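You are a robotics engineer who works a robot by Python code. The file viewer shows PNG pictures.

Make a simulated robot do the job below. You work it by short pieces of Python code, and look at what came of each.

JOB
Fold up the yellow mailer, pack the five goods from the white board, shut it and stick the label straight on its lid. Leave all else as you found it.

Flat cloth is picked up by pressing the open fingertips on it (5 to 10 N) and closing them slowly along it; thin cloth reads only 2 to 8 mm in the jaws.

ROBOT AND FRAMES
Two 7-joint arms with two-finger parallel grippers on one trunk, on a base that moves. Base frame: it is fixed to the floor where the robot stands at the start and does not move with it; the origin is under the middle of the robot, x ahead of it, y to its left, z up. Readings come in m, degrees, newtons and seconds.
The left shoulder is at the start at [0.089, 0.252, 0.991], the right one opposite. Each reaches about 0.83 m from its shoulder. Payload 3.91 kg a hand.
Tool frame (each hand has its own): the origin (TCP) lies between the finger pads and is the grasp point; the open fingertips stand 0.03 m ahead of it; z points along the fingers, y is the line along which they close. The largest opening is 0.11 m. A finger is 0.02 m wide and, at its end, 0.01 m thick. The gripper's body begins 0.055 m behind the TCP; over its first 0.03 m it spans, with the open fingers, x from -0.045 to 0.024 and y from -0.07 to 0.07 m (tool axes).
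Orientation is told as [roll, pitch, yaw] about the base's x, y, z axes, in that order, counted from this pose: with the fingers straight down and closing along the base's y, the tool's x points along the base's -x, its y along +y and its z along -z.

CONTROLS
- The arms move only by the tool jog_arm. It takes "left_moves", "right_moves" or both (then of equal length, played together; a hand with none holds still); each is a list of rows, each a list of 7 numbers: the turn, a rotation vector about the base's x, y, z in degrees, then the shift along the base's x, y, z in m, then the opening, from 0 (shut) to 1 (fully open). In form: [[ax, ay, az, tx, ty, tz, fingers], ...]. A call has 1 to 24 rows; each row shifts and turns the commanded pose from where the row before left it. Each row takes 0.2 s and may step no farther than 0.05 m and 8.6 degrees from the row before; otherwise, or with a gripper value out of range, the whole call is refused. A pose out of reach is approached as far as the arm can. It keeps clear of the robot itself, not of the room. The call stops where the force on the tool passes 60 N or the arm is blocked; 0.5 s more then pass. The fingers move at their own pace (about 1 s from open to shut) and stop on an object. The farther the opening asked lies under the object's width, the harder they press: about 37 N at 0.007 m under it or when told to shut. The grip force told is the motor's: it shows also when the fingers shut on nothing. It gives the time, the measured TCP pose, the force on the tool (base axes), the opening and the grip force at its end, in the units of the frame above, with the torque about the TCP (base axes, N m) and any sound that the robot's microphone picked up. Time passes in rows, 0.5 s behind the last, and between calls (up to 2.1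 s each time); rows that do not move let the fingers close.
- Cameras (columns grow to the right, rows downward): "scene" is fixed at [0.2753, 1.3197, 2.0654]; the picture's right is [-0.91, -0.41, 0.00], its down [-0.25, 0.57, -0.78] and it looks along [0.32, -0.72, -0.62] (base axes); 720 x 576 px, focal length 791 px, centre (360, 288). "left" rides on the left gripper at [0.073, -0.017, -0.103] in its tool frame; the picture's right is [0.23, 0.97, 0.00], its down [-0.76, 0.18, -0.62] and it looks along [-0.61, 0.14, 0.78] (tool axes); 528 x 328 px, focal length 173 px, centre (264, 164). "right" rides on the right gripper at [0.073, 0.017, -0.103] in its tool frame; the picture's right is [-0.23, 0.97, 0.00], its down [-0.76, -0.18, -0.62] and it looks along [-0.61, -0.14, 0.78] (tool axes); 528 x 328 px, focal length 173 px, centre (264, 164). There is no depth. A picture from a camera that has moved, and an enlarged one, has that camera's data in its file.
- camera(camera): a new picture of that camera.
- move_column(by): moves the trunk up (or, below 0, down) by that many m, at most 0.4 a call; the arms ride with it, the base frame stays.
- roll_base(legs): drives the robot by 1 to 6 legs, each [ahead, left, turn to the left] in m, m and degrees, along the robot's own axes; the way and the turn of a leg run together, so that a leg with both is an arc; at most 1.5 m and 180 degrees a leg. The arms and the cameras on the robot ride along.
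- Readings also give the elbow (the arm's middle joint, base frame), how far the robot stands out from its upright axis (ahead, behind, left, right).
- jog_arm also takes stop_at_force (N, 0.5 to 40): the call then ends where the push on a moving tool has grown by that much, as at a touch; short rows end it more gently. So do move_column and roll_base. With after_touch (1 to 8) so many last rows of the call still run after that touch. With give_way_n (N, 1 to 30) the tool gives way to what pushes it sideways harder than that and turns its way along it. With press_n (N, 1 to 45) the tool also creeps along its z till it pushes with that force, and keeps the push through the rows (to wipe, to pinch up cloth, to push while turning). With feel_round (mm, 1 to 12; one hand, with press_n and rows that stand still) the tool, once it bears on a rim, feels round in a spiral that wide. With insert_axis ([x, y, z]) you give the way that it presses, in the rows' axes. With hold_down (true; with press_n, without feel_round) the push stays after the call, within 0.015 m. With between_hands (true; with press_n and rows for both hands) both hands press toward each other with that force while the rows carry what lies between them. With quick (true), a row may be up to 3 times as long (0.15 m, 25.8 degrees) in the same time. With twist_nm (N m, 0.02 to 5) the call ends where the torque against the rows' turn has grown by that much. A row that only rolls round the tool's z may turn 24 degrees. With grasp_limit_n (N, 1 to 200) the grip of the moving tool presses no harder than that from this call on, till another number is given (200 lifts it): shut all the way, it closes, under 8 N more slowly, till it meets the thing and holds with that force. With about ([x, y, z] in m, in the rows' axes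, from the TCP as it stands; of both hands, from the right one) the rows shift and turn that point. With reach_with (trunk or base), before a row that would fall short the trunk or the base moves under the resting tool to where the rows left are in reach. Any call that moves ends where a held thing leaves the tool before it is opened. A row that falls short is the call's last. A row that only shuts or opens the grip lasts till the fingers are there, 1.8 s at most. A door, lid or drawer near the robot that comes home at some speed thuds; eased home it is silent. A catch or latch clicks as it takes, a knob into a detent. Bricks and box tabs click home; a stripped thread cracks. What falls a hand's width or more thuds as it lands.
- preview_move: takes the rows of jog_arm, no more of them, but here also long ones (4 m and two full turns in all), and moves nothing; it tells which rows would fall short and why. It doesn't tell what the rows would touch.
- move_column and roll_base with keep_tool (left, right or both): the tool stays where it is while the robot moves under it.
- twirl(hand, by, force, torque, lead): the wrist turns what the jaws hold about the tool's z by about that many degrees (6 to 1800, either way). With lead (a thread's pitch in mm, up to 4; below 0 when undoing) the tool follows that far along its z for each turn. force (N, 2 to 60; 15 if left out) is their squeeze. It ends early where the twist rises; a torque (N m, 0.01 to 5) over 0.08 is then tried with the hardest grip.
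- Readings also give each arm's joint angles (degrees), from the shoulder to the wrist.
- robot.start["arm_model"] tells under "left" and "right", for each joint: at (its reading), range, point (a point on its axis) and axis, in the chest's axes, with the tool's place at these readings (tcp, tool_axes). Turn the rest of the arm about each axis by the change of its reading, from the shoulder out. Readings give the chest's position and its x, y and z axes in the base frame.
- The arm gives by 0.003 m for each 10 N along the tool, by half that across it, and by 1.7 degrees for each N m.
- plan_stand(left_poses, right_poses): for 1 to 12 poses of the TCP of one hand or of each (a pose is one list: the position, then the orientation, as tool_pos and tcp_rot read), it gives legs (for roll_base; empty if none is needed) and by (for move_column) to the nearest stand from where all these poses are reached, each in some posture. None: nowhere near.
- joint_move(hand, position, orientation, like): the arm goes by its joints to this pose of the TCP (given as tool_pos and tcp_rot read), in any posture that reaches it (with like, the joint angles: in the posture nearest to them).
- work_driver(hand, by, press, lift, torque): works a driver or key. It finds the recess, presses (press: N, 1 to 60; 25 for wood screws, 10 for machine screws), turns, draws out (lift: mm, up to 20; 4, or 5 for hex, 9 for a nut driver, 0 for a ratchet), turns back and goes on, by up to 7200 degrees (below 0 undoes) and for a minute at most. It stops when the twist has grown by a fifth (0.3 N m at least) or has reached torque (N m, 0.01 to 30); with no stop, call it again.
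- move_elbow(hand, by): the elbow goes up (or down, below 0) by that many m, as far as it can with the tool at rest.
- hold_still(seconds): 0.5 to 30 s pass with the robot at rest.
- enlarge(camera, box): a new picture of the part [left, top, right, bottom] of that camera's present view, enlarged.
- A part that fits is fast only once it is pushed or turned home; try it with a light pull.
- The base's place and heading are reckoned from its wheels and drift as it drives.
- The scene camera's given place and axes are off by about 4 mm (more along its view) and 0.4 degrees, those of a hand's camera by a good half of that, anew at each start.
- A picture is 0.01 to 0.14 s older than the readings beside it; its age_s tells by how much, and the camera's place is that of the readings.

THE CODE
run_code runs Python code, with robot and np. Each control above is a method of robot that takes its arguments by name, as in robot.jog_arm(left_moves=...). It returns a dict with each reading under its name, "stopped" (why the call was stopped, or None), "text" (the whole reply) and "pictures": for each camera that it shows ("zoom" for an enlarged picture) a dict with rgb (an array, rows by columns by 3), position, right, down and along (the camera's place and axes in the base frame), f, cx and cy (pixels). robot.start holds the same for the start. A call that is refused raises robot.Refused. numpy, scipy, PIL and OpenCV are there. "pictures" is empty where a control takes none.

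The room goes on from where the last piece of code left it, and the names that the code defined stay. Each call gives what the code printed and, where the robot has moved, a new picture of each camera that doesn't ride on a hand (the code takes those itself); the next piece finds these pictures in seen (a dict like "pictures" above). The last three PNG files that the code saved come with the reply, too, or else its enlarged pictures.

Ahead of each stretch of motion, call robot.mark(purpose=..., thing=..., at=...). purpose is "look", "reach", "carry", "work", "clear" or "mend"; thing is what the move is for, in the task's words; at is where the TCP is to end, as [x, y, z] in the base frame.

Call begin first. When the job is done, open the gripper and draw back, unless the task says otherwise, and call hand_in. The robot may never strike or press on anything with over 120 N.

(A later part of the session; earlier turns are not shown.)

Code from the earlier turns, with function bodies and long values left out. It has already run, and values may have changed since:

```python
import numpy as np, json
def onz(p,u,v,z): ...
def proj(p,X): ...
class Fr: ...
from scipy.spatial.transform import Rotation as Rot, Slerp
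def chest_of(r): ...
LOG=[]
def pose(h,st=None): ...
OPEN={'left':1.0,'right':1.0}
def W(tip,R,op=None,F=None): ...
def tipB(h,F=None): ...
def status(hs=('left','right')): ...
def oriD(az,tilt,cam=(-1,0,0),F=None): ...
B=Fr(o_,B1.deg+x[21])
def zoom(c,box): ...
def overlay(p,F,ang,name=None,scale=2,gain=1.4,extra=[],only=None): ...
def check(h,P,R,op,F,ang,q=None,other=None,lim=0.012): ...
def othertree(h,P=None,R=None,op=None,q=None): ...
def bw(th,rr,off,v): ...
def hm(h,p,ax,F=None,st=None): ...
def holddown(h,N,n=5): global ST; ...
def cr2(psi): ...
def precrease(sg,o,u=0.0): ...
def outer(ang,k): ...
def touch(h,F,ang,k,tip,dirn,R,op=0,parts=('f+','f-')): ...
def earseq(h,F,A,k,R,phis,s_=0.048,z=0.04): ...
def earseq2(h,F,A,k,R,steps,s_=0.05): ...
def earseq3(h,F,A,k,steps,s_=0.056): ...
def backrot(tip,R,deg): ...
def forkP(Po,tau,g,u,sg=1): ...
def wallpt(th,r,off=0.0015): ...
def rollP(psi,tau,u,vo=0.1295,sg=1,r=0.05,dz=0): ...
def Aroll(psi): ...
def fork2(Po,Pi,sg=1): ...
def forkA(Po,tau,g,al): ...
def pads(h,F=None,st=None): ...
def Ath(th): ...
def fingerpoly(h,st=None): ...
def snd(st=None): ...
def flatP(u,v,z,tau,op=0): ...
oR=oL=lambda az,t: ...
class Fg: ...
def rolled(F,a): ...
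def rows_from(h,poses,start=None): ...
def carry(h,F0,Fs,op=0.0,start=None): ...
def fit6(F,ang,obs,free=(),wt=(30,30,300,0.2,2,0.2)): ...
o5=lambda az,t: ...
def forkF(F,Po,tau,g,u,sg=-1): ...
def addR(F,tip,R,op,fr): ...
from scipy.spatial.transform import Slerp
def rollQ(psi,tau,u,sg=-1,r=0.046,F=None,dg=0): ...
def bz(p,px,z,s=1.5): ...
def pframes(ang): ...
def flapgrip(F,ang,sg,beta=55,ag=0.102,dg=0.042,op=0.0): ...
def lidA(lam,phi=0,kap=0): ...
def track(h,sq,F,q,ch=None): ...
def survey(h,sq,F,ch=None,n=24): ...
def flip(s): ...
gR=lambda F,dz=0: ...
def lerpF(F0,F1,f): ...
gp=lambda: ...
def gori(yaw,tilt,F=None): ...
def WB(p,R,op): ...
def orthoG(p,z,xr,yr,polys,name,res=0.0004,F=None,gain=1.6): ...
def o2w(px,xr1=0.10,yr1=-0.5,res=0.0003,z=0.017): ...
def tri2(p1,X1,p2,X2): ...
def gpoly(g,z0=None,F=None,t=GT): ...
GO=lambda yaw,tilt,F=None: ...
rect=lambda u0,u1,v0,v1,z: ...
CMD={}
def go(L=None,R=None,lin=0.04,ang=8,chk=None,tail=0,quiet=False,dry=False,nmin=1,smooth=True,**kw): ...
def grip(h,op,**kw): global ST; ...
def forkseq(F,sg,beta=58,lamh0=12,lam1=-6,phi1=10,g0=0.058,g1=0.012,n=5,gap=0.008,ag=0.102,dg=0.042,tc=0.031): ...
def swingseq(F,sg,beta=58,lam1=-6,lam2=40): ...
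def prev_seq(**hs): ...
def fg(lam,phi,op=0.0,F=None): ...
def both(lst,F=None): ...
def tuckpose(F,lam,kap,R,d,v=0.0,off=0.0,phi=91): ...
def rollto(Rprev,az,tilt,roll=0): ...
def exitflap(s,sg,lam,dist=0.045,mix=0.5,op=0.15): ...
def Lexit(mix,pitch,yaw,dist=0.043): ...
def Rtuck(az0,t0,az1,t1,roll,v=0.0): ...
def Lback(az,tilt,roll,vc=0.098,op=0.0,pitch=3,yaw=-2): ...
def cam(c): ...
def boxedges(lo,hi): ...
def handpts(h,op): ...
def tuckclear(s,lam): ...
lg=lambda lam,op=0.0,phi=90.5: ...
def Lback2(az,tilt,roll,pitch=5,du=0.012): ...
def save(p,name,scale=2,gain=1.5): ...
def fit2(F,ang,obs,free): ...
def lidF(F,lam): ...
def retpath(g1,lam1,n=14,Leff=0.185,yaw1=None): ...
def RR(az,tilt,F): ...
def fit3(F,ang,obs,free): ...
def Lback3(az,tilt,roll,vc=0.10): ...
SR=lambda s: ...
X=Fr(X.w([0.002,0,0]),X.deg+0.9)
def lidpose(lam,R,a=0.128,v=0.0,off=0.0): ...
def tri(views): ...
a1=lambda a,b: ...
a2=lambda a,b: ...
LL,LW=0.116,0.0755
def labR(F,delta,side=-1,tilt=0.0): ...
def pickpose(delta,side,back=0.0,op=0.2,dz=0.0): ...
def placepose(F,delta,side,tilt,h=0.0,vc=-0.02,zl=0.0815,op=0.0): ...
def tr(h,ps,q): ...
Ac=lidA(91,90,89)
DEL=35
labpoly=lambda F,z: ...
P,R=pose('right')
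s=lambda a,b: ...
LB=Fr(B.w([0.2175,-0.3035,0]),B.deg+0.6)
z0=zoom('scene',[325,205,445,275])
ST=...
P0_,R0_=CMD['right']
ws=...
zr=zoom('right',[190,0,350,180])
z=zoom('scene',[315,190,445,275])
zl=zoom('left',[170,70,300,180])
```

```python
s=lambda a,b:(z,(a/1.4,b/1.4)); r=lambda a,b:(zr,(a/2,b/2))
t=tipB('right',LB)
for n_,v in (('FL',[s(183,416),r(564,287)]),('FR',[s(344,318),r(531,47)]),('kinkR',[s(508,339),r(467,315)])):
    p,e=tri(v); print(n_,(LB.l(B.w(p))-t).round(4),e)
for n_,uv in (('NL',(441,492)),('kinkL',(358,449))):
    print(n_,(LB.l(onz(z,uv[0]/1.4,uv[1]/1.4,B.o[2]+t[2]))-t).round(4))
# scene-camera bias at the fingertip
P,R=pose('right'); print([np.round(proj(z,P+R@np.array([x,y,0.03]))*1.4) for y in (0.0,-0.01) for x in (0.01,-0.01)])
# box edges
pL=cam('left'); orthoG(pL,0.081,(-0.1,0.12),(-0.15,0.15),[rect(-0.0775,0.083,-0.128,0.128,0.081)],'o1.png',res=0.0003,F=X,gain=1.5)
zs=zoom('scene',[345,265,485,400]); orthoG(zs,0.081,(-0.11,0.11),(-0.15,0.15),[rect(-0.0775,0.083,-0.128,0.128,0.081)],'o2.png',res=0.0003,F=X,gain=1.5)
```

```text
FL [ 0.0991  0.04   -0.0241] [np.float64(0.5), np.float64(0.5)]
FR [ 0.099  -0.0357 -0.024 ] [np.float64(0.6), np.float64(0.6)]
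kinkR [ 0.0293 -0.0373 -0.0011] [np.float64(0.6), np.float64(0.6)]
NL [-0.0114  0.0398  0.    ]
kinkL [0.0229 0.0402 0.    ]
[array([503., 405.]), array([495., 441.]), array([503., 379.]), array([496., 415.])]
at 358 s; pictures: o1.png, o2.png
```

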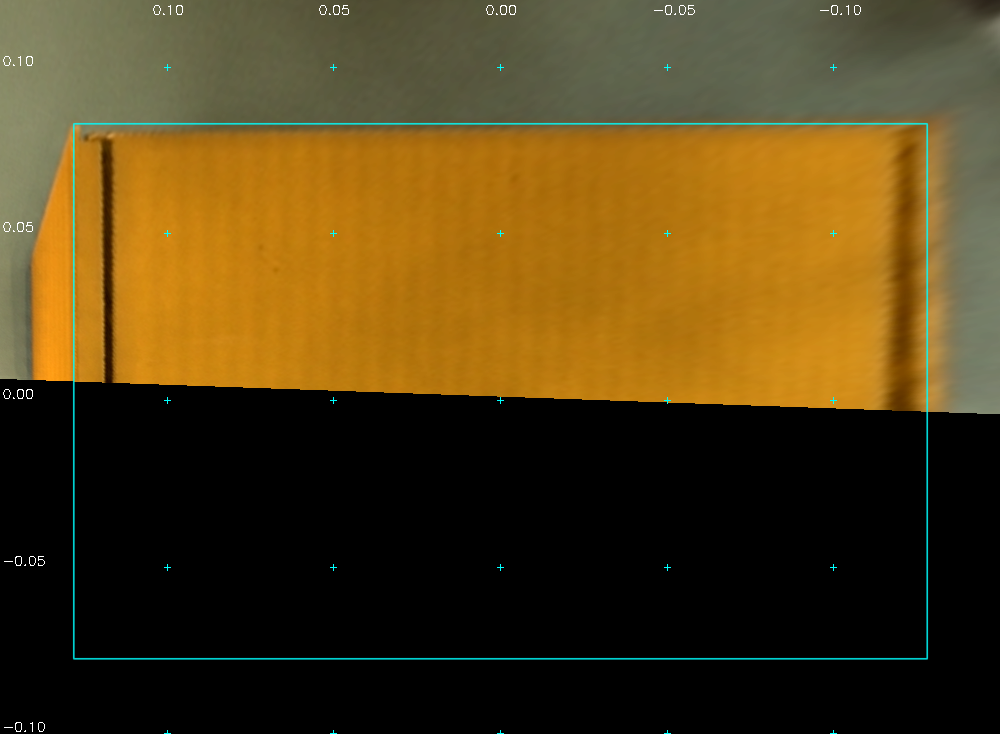

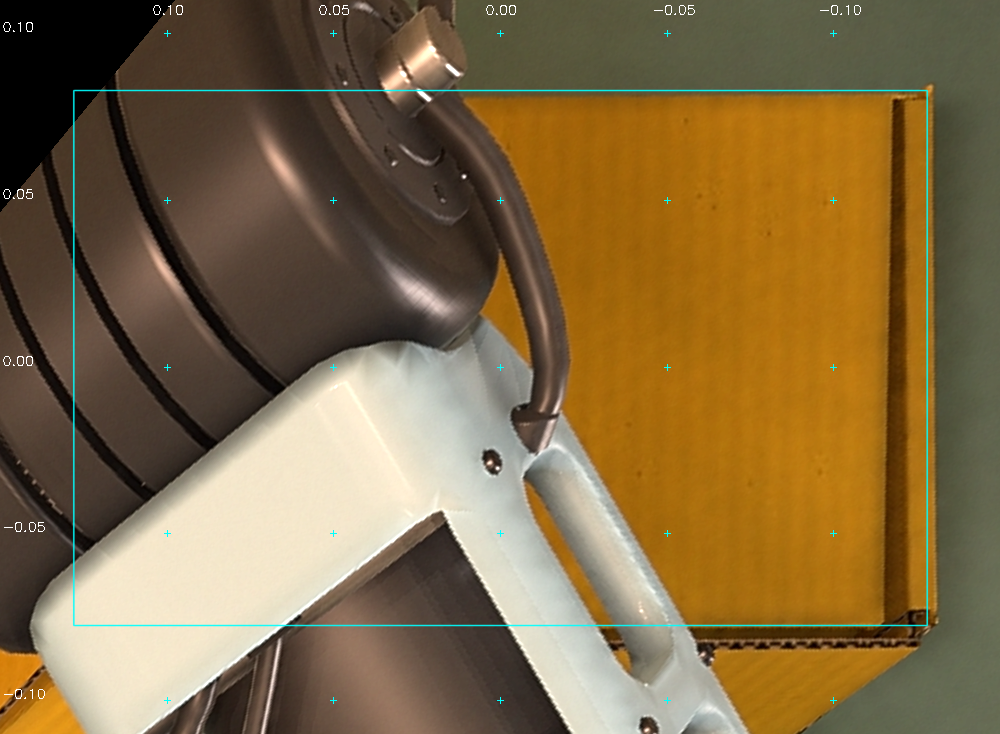

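```python
X=Fr(X.w([0,-0.001,0]),X.deg+0.45)
UF=0.0605; VC=-0.018; TH=6; ZL=0.080
def layR(dist,h,op=0.0,tilt=TH):
    "fingertip 'dist' before the place of the label's far edge, h over the lid"
    R=labR(X,DEL,-1,tilt); return W([UF-dist,VC-0.002,ZL+h],R,op,X)
Rk=CMD['right'][1]
ws=[WB([0.11,-0.305,0.14],Rk,0),WB([0.0,-0.26,0.16],Slerp([0,1],Rot.from_matrix([Rk,labR(X,DEL,-1,TH)]))(0.5).as_matrix(),0),W([-0.04,-0.045,0.152],labR(X,DEL,-1,TH),0,X),layR(0.096,0.046)]
full=ws+[layR(0.095,0.036),layR(0.1015,0.019),layR(0.125,0.021,0.05)]
pl=go(R=full,lin=0.02,chk=Ac,dry=True)
go(R=ws,lin=0.022,tail=3)
tgt=X.w(np.array([[UF-LL,VC+LW/2,ZL],[UF,VC+LW/2,ZL],[UF,VC-LW/2,ZL],[UF-LL,VC-LW/2,ZL]]))
pL=cam('left'); overlay(pL,X,Ac,'l.png',scale=2,gain=1.2,only=['lid'],extra=[tgt])
pR=cam('right'); overlay(pR,X,Ac,'r.png',scale=2,gain=1.5,only=['lid'],extra=[tgt])
z=zoom('scene',[345,265,485,400]); overlay(z,X,Ac,'z.png',scale=1.4,gain=1.3,only=['lid'],extra=[tgt]); print(tipB('right',X))
```

```text
20 right [-0.043 -0.02   0.099] f+~F 7, f+~lid 7, f+~tuck 7
21 right [-0.064 -0.02   0.101] f+~F 5, f+~lid 11, f+~tuck 11
every row is in reach
NOT RUN
every row is in reach
left tip [ 0.0069 -0.0666  0.1504] az -80 tilt 51.9 F [-0.3 -0.3 -0.2] M [-0.    0.03 -0.02] w 0.0001 gf 28.9 q [-53. 139.  52.  81. -14.  44. 151.] elb [-0.28  0.23  0.4 ]
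right tip [-0.1104 -0.1432  0.1248] az 30 tilt 85.3 F [1.1 0.2 0.7] M [-0.   -0.02 -0.02] w 0.0006 gf 10.8 q [ 81.  19. -99. 118. -29. -71.   5.] elb [-0.26 -0.56  0.18]
t 363.2 stopped None ["right joints allow a turn about the tool's z of: [210.0, -170.0]"]
[-0.0367 -0.0208  0.1248]
at 363 s; pictures: scene, l.png, r.png, z.png
```

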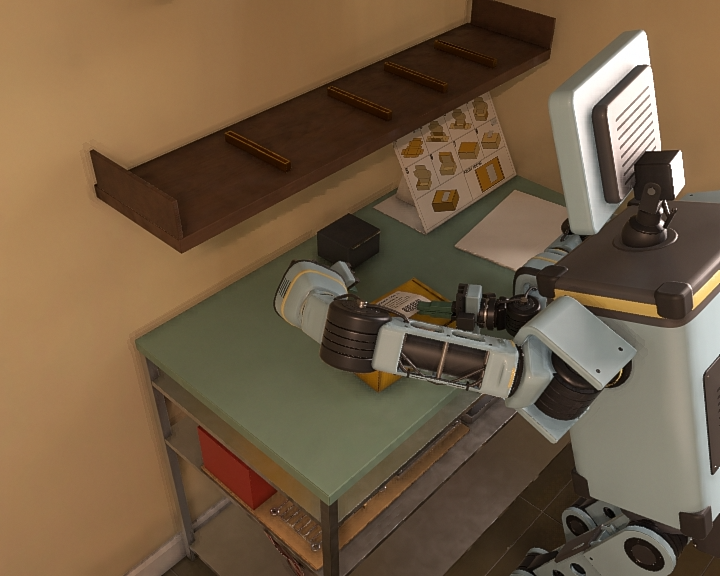

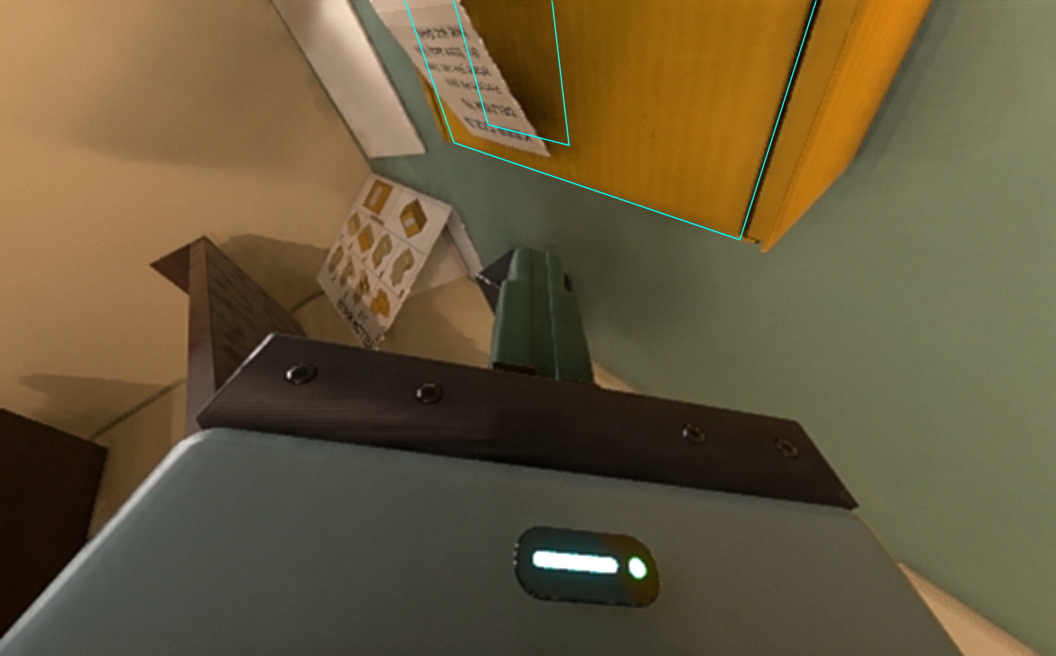

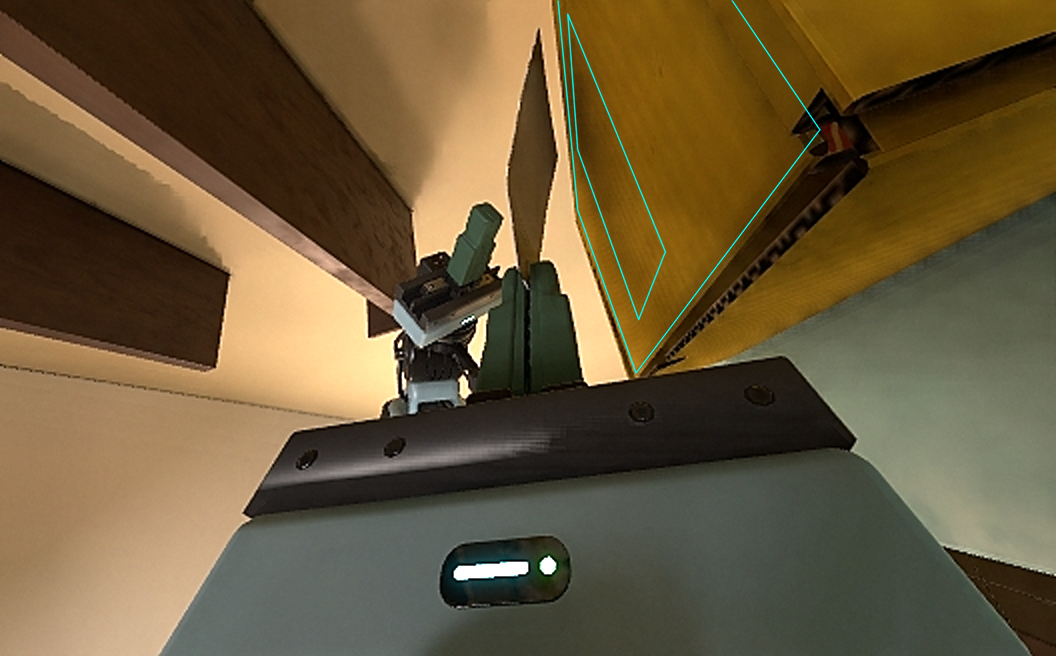

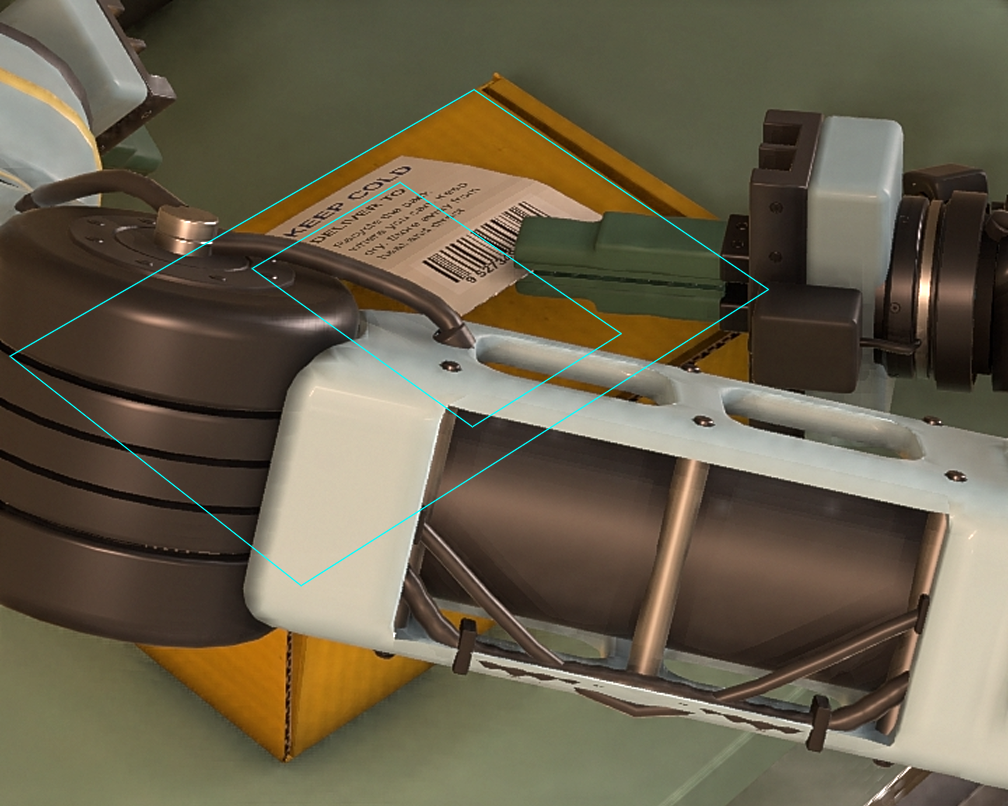

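```python
zl=zoom('left',[200,20,330,100]); save(zl,'l.png',2,1.3)
zr=zoom('right',[220,0,330,130]); save(zr,'r.png',2,1.8)
zs=zoom('scene',[365,272,455,335]); save(zs,'z.png',1.5,1.4)
print((X.R.T@pose('right')[1]).round(4),(X.R.T@labR(X,DEL,-1,TH)).round(4))
```

```text
[[ 0.5716 -0.104   0.8139]
 [-0.818   0.0058  0.5752]
 [-0.0645 -0.9946 -0.0818]] [[ 0.5704 -0.1045  0.8147]
 [-0.8192  0.      0.5736]
 [-0.06   -0.9945 -0.0856]]
at 363 s; pictures: l.png, r.png, z.png
```

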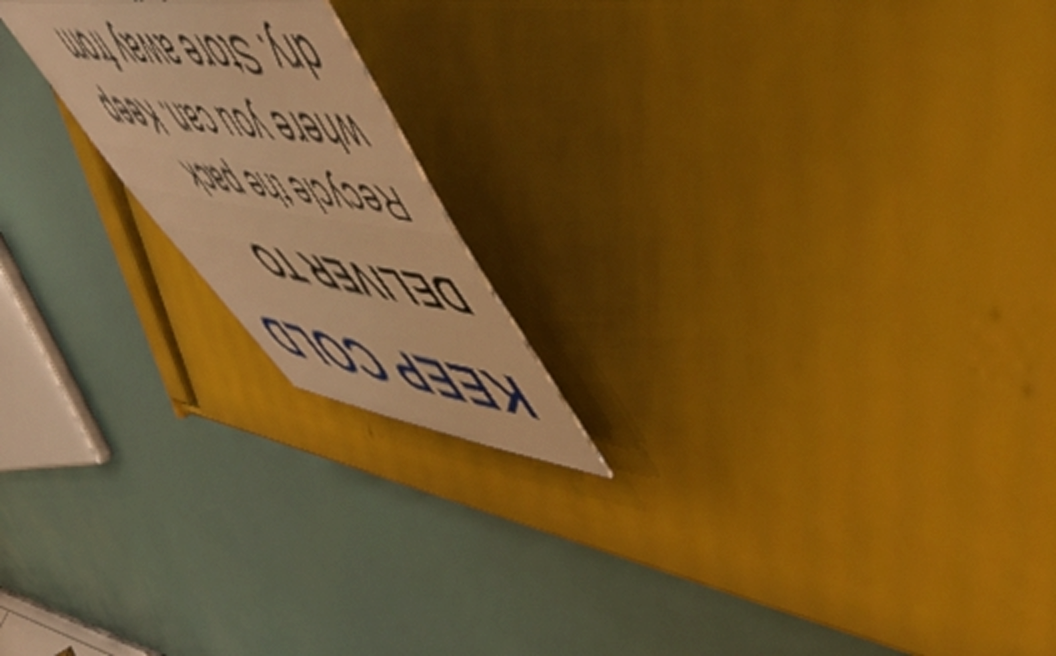

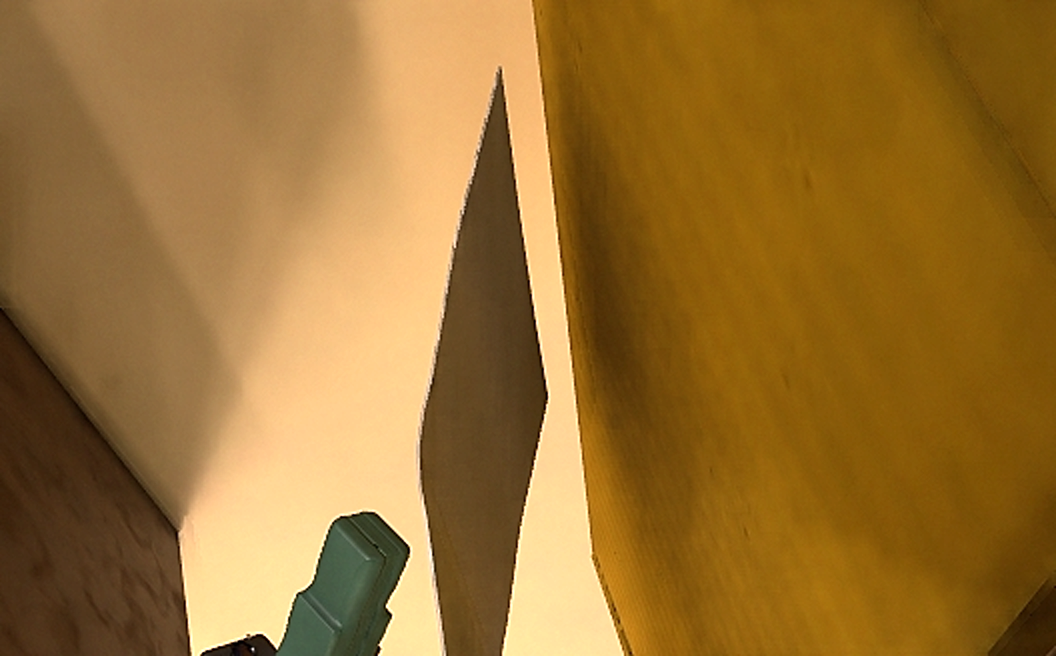

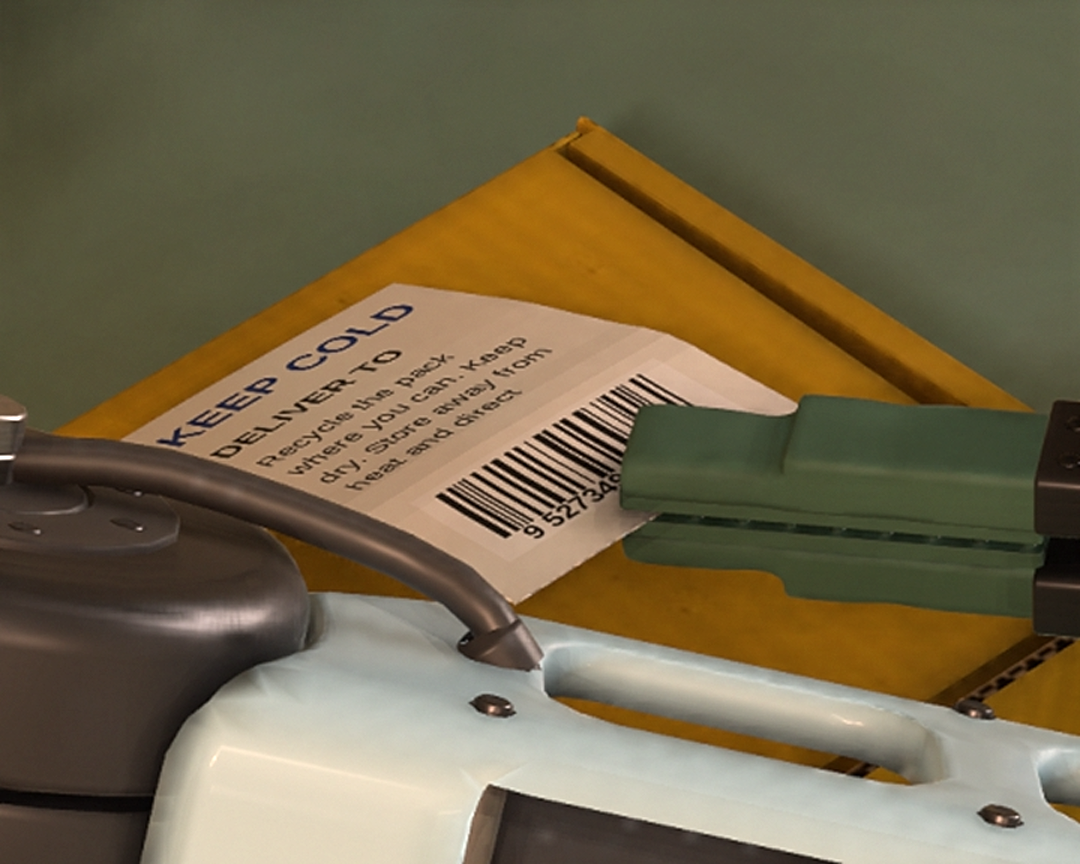

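```python
l_=lambda a,b:(zl,(a/2,b/2)); r=lambda a,b:(zr,(a/2,b/2)); s=lambda a,b:(zs,(a/1.5,b/1.5))
for n_,v in (('FL',[l_(612,477),r(547,398)]),('FR',[l_(294,385),r(500,67)]),('FR3',[l_(294,385),r(500,67),s(393,283)])):
    p,e=tri(v); print(n_,X.l(B.w(p)).round(4),e)
def ang(pic,a,b,zz,sc):
    p1,p2=[X.l(onz(pic,q[0]/sc,q[1]/sc,B.o[2]+zz)) for q in (a,b)]; d=p2-p1; return round(float(np.degrees(np.arctan2(d[1],d[0]))),2),p1.round(4)[:2],p2.round(4)[:2]
print('L: label far',ang(zl,(294,385),(612,477),0.094,2),' box back',ang(zl,(205,415),(912,655),0.080,2))
print('S: label far',ang(zs,(393,283),(122,438),0.094,1.5),' box back',ang(zs,(552,147),(55,432),0.080,1.5))
```

```text
FL [0.0601 0.0199 0.0936] [np.float64(0.4), np.float64(0.4)]
FR [ 0.0605 -0.0556  0.0931] [np.float64(0.5), np.float64(0.5)]
FR3 [ 0.0605 -0.0556  0.0931] [np.float64(0.5), np.float64(0.5), np.float64(0.1)]
L: label far (90.15, array([ 0.0604, -0.0551]), array([0.0602, 0.0199]))  box back (89.98, array([ 0.0824, -0.1206]), array([0.0825, 0.057 ]))
S: label far (89.71, array([ 0.0596, -0.0548]), array([0.0599, 0.0135]))  box back (89.94, array([ 0.0816, -0.1187]), array([0.0817, 0.0102]))
at 363 s; pictures: none, as the robot has not moved
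```

```python
RLp=CMD['left'][1]; Rl=X.R.T@RLp; cor=0.01*(Rl[:,0]*-np.sign(Rl[2,0])+Rl[:,1]*-np.sign(Rl[2,1])); print(cor.round(4))
Lat=lambda u,v,h: W(list(np.array([u,v,ZL+h])-cor),RLp,0,X)
wR=[layR(0.096,0.034),layR(0.0985,0.026),layR(0.1008,0.0205)]
wL=[Lat(0.05,0.02,0.04),Lat(0.044,-0.006,0.016)]
print(robot.preview_move(left_moves=rows_from('left',wL+[Lat(0.044,-0.006,-0.004)],CMD['left'])[0])['text'])
go(L=wL,R=wR,lin=0.01,chk=Ac,tail=2)
pL=cam('left'); overlay(pL,X,Ac,'l.png',scale=2,gain=1.2,only=['lid'],extra=[tgt])
zr=zoom('right',[200,0,360,190]); overlay(zr,X,None,'r.png',scale=2,gain=1.8,extra=[tgt])
z=zoom('scene',[345,265,485,400]); overlay(z,X,Ac,'z.png',scale=1.4,gain=1.3,only=['lid'],extra=[tgt]); print(tipB('right',X),tipB('left',X))
```

```text
[-0.0046  0.0076 -0.011 ]
every row is in reach
9 right [-0.039 -0.02   0.103] f+~lid 11, f+~tuck 12
10 right [-0.04  -0.02   0.101] f+~F 10, f+~lid 9, f+~tuck 9
every row is in reach
left tip [-0.0243 -0.1448  0.107 ] az -80 tilt 51.9 F [ 0.2 -1.2 -0.2] M [0.01 0.01 0.01] w 0.0001 gf 28.8 q [-56. 144.  52.  89. -14.  29. 153.] elb [-0.26  0.2   0.39]
right tip [-0.1144 -0.1428  0.0998] az 30 tilt 85.3 F [-0.2 -0.6  0.9] M [ 0.02 -0.02  0.01] w 0.0006 gf 10.3 q [  79.   19. -102.  115.  -32.  -70.    8.] elb [-0.27 -0.55  0.17]
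t 366.0 stopped None ["left joints allow a turn about the tool's z of: [340.0, -20.0]", "right joints allow a turn about the tool's z of: [220.0, -230.0]"]
[-0.0407 -0.0208  0.0998] [ 0.0492 -0.0148  0.107 ]
at 366 s; pictures: scene, l.png, r.png, z.png
```

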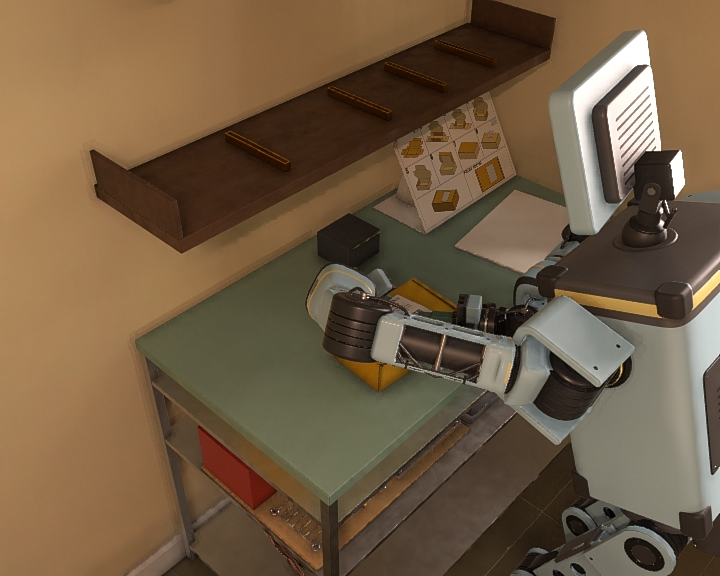

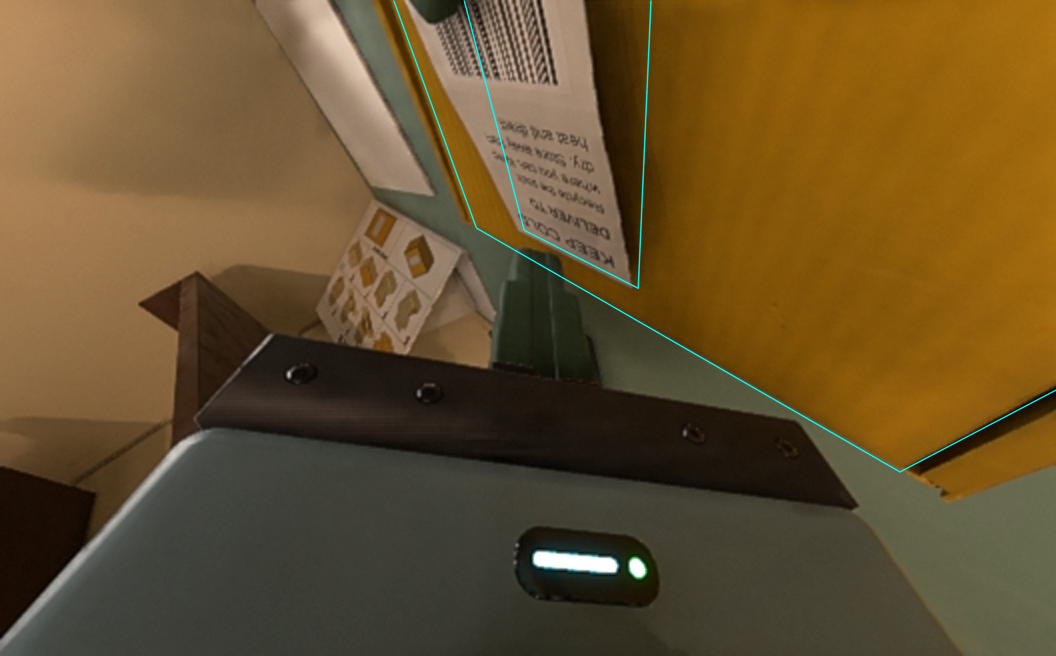

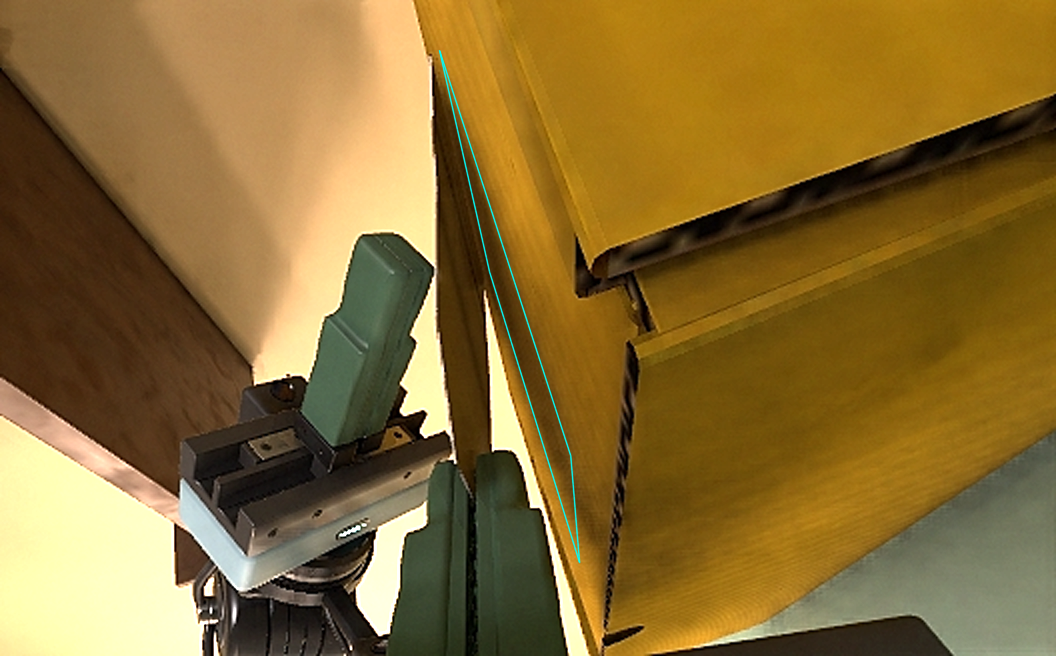

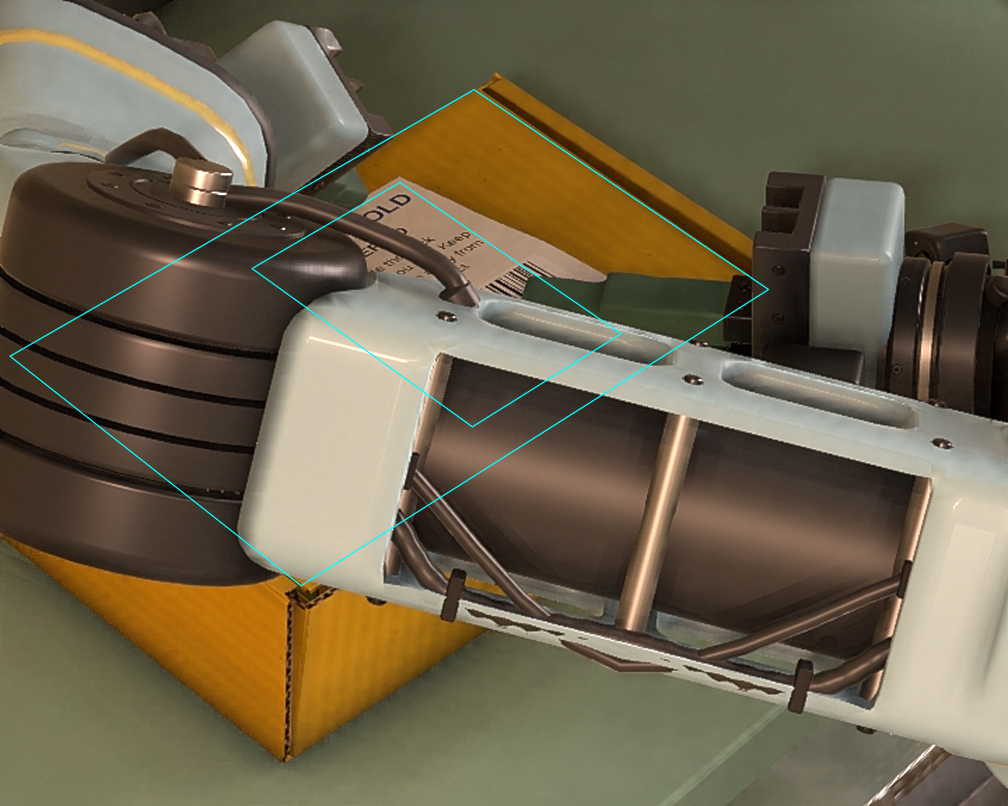

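```python
p_=Lat(0.044,-0.006,-0.006); robot.mark(purpose='work',thing='label',at=[float(v) for v in Lat(0.044,-0.006,0)[0]])
go(L=[p_],lin=0.004,stop_at_force=8)
print(tipB('left',X)+cor)
if ST['left_contact_force'][2]<5:
    ST=robot.jog_arm(left_moves=[[0,0,0,0,0,0,0.0]]*5,press_n=9,hold_down=True,insert_axis=[0,0,-1]); LOG.append(ST); CMD.pop('left',None); status(); print(tipB('left',X)+cor)
pL=cam('left'); overlay(pL,X,Ac,'l.png',scale=2,gain=1.2,only=['lid'],extra=[tgt])
zr=zoom('right',[200,0,360,190]); overlay(zr,X,None,'r.png',scale=2,gain=1.8,extra=[tgt])
```

```text
every row is in reach
left tip [-0.0265 -0.1439  0.0906] az -80 tilt 52.0 F [0.5 0.4 2.1] M [-0.01 -0.01  0.02] w 0.0001 gf 28.8 q [-58. 144.  52.  89. -13.  28. 151.] elb [-0.26  0.21  0.38]
right tip [-0.1132 -0.1416  0.0997] az 30 tilt 85.1 F [ 0.5  1.1 -0.8] M [-0.01  0.01 -0.01] w 0.0006 gf 10.5 q [  79.   19. -102.  115.  -32.  -70.    8.] elb [-0.27 -0.55  0.17]
t 367.9 stopped stopped in row 6 (left hand): the force on the tool changed by as much as was asked; the commanded pose now lies on the row's line, as far along as the tool got ["left joints allow a turn about the tool's z of: [340.0, -30.0]", "stopped in row 6 (left hand): the force on the tool changed by as much as was asked; the commanded pose now lies on the row's line, as far along as the tool got"]
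[ 0.0423 -0.0065  0.0797]
left tip [-0.0256 -0.1444  0.0897] az -80 tilt 52.3 F [-2.8  0.1  7.8] M [-0.14  0.07 -0.04] w 0.0001 gf 28.8 q [-59. 144.  52.  89. -13.  28. 151.] elb [-0.26  0.2   0.37]
right tip [-0.1133 -0.1416  0.0996] az 30 tilt 85.1 F [ 1.9 -1.  -1. ] M [-0.04  0.05 -0.03] w 0.0006 gf 10.4 q [  79.   19. -102.  115.  -32.  -70.    8.] elb [-0.27 -0.56  0.16]
t 369.1 stopped None ["left joints allow a turn about the tool's z of: [330.0, -30.0]"]
[ 0.0433 -0.0069  0.0788]
at 369 s; pictures: scene, l.png, r.png
```

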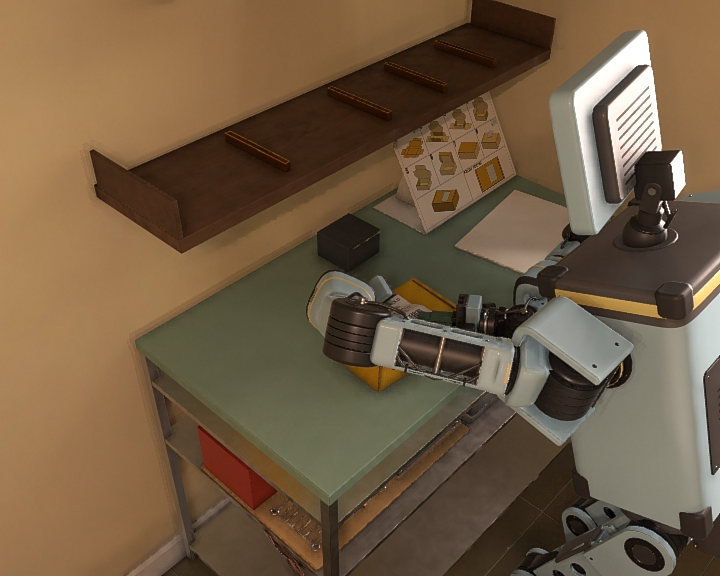

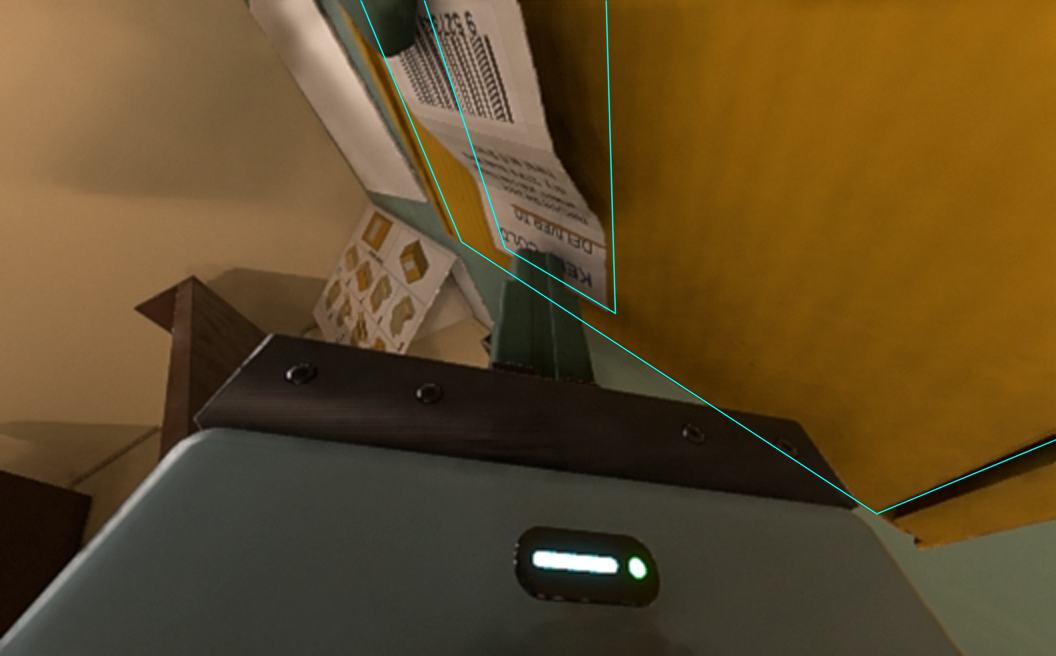

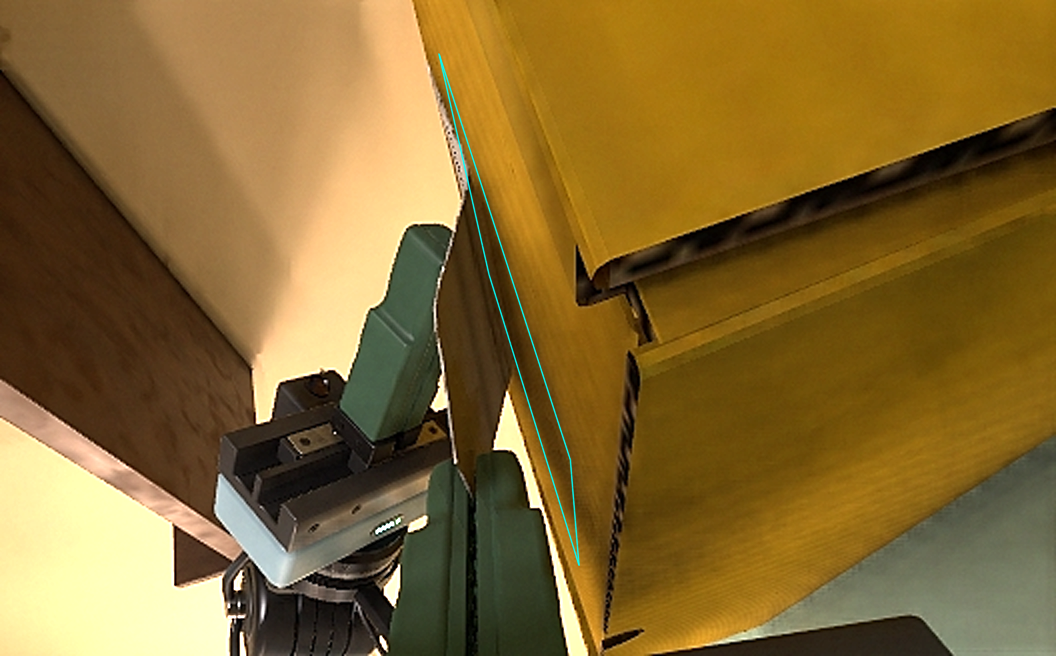

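```python
P0_,R0_=CMD['right']
ws=[(P0_+X.R@np.array([-0.012,-0.002,0.0015]),R0_,0.05),(P0_+X.R@np.array([-0.034,-0.008,0.004]),R0_,0.05)]
robot.mark(purpose='clear',thing='label',at=[float(v) for v in ws[-1][0]])
grip('right',0.05)
go(R=ws,lin=0.006,tail=2)
pL=cam('left'); overlay(pL,X,Ac,'l.png',scale=2,gain=1.2,only=['lid'],extra=[tgt])
zr=zoom('right',[200,0,360,190]); overlay(zr,X,None,'r.png',scale=2,gain=1.8,extra=[tgt])
z=zoom('scene',[345,265,485,400]); overlay(z,X,Ac,'z.png',scale=1.4,gain=1.3,only=['lid'],extra=[tgt])
```

```text
right w 0.0047 gf 0.2 None
every row is in reach
left tip [-0.0255 -0.1443  0.0896] az -80 tilt 52.3 F [-3.4  0.3  9.5] M [-0.15  0.04 -0.02] w 0.0001 gf 29.2 q [-59. 144.  53.  89. -13.  28. 150.] elb [-0.26  0.2   0.37]
right tip [-0.1497 -0.1466  0.1041] az 30 tilt 85.1 F [ 0.1  0.5 -0.3] M [-0.01  0.02  0.  ] w 0.0047 gf 0.1 q [  77.   19. -102.  121.  -34.  -75.    5.] elb [-0.28 -0.56  0.15]
t 371.4 stopped None ["right joints allow a turn about the tool's z of: [220.0, -180.0]"]
at 371 s; pictures: scene, l.png, r.png, z.png
```

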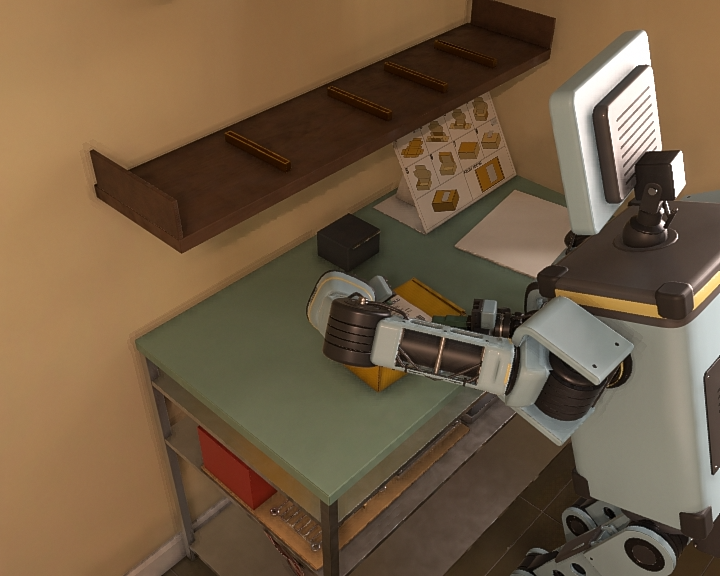

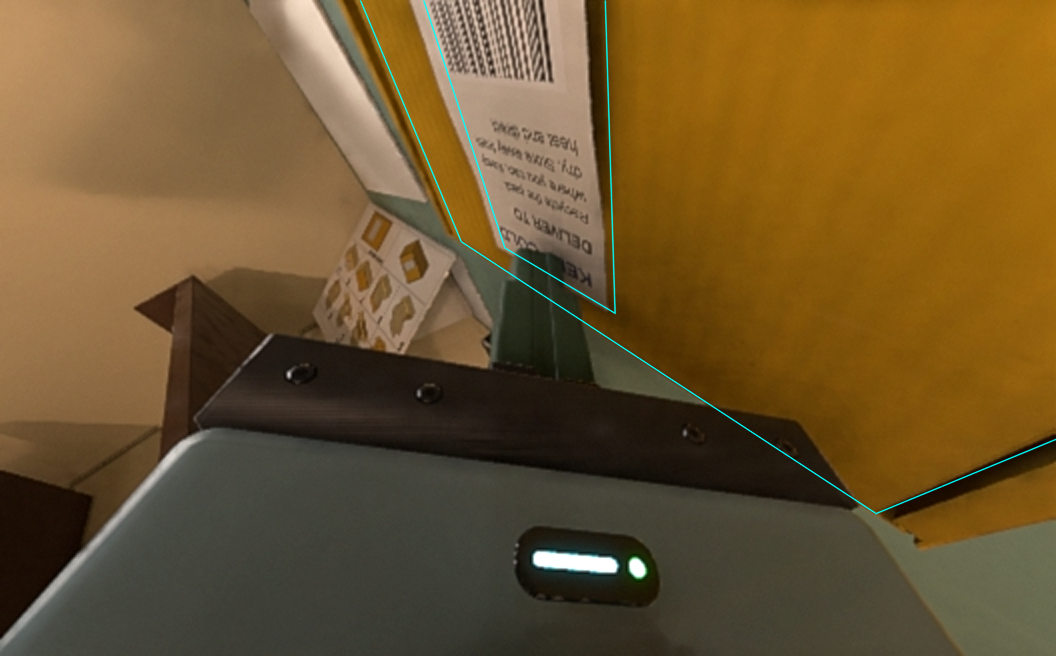

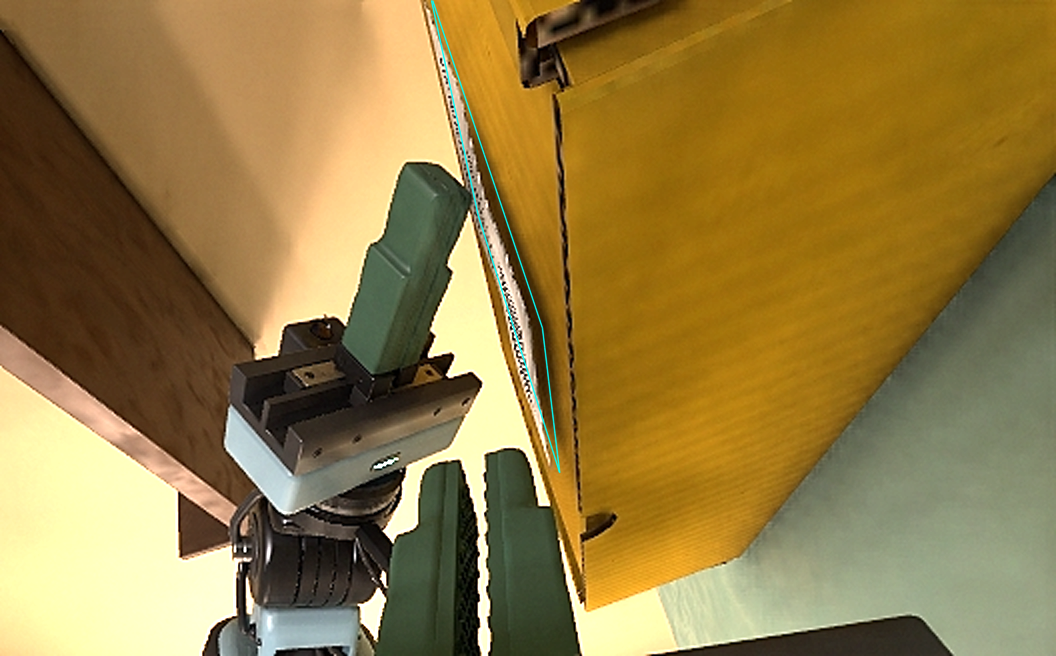

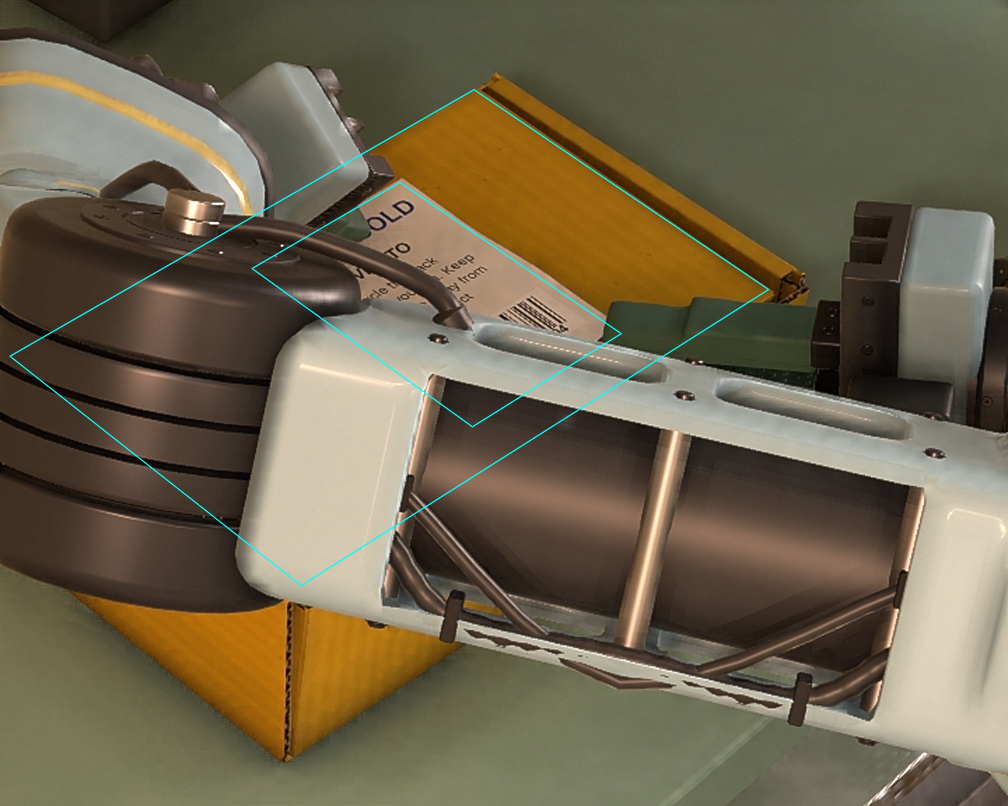

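```python
def Rw(az,tilt):
    z=oriD(az,tilt,(1,0,1),X)[:,2];x=X.R@np.array([np.sin(np.radians(az)),-np.cos(np.radians(az)),0]);return np.stack([x,np.cross(z,x),z],1)
zlid=lambda u: 0.0792+0.02*(u-0.043)
def Rat(R,u,v,h):
    Rl=X.R.T@R;c=0.01*Rl[:,1]*-np.sign(Rl[2,1]);return W(list(np.array([u,v,zlid(u)+h])-c),R,0,X)
qR=np.array(ST['right_joint angles'],float);ch=chest_of(ST)
for az,tilt in ((30,45),(35,38),(25,50),(45,40)):
    R=Rw(az,tilt); Rm=Slerp([0,1],Rot.from_matrix([CMD['right'][1],R]))
    ps=[W([-0.062,-0.028,0.125],Rm(0.5).as_matrix(),0,X),Rat(R,-0.01,-0.02,0.025),Rat(R,0.008,-0.019,0.008),Rat(R,0.008,-0.019,0),Rat(R,-0.05,-0.018,0),Rat(R,-0.05,-0.045,0),Rat(R,0.05,-0.046,0),Rat(R,0.03,-0.02,0),Rat(R,0.028,0.008,0),Rat(R,-0.05,0.008,0)]
    e,m,o=tr('right',ps,qR.copy()); print(az,tilt,e,m,o[3],o[-1],robot.preview_move(right_moves=rows_from('right',ps,CMD['right'])[0])['text'][:150])
    ot=othertree('left')
    print('   ',[check('right',*ps[i],X,None,o[i],ot,0.012) for i in (3,6)], check('right',*ps[6],X,Ac,None,None,0.012))
```

```text
30 45 0.0 19 [ 86.  11. -81. 103.  28. -78. -26.] [ 89.   6. -88. 108.  27. -84. -16.] every row is in reach
    ['f+~OTHER 18, f-~OTHER 10', 'f+~OTHER 17, f-~OTHER 11'] f+~lid 1, f-~lid 8
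35 38 0.0 19 [ 92.  11. -83.  99.  41. -74. -31.] [ 94.   7. -88. 105.  39. -79. -21.] every row is in reach
    ['f+~OTHER 17, f-~OTHER 8, body~OTHER 22', 'f+~OTHER 17, f-~OTHER 10'] f+~lid 1, f-~lid 7
25 50 0.0 20 [ 80.  10. -78. 104.  16. -82. -24.] [ 85.   5. -87. 108.  17. -88. -12.] every row is in reach
    ['f+~OTHER 19, f-~OTHER 12', 'f+~OTHER 17, f-~OTHER 12'] f+~lid 1, f-~lid 9
45 40 0.0 18 [ 90.  15. -81. 100.  43. -68. -43.] [ 89.  10. -83. 106.  38. -74. -34.] every row is in reach
    ['f+~OTHER 16, f-~OTHER 9', 'f+~OTHER 17, f-~OTHER 10'] f+~lid 1, f-~lid 8
at 371 s; pictures: scene
```

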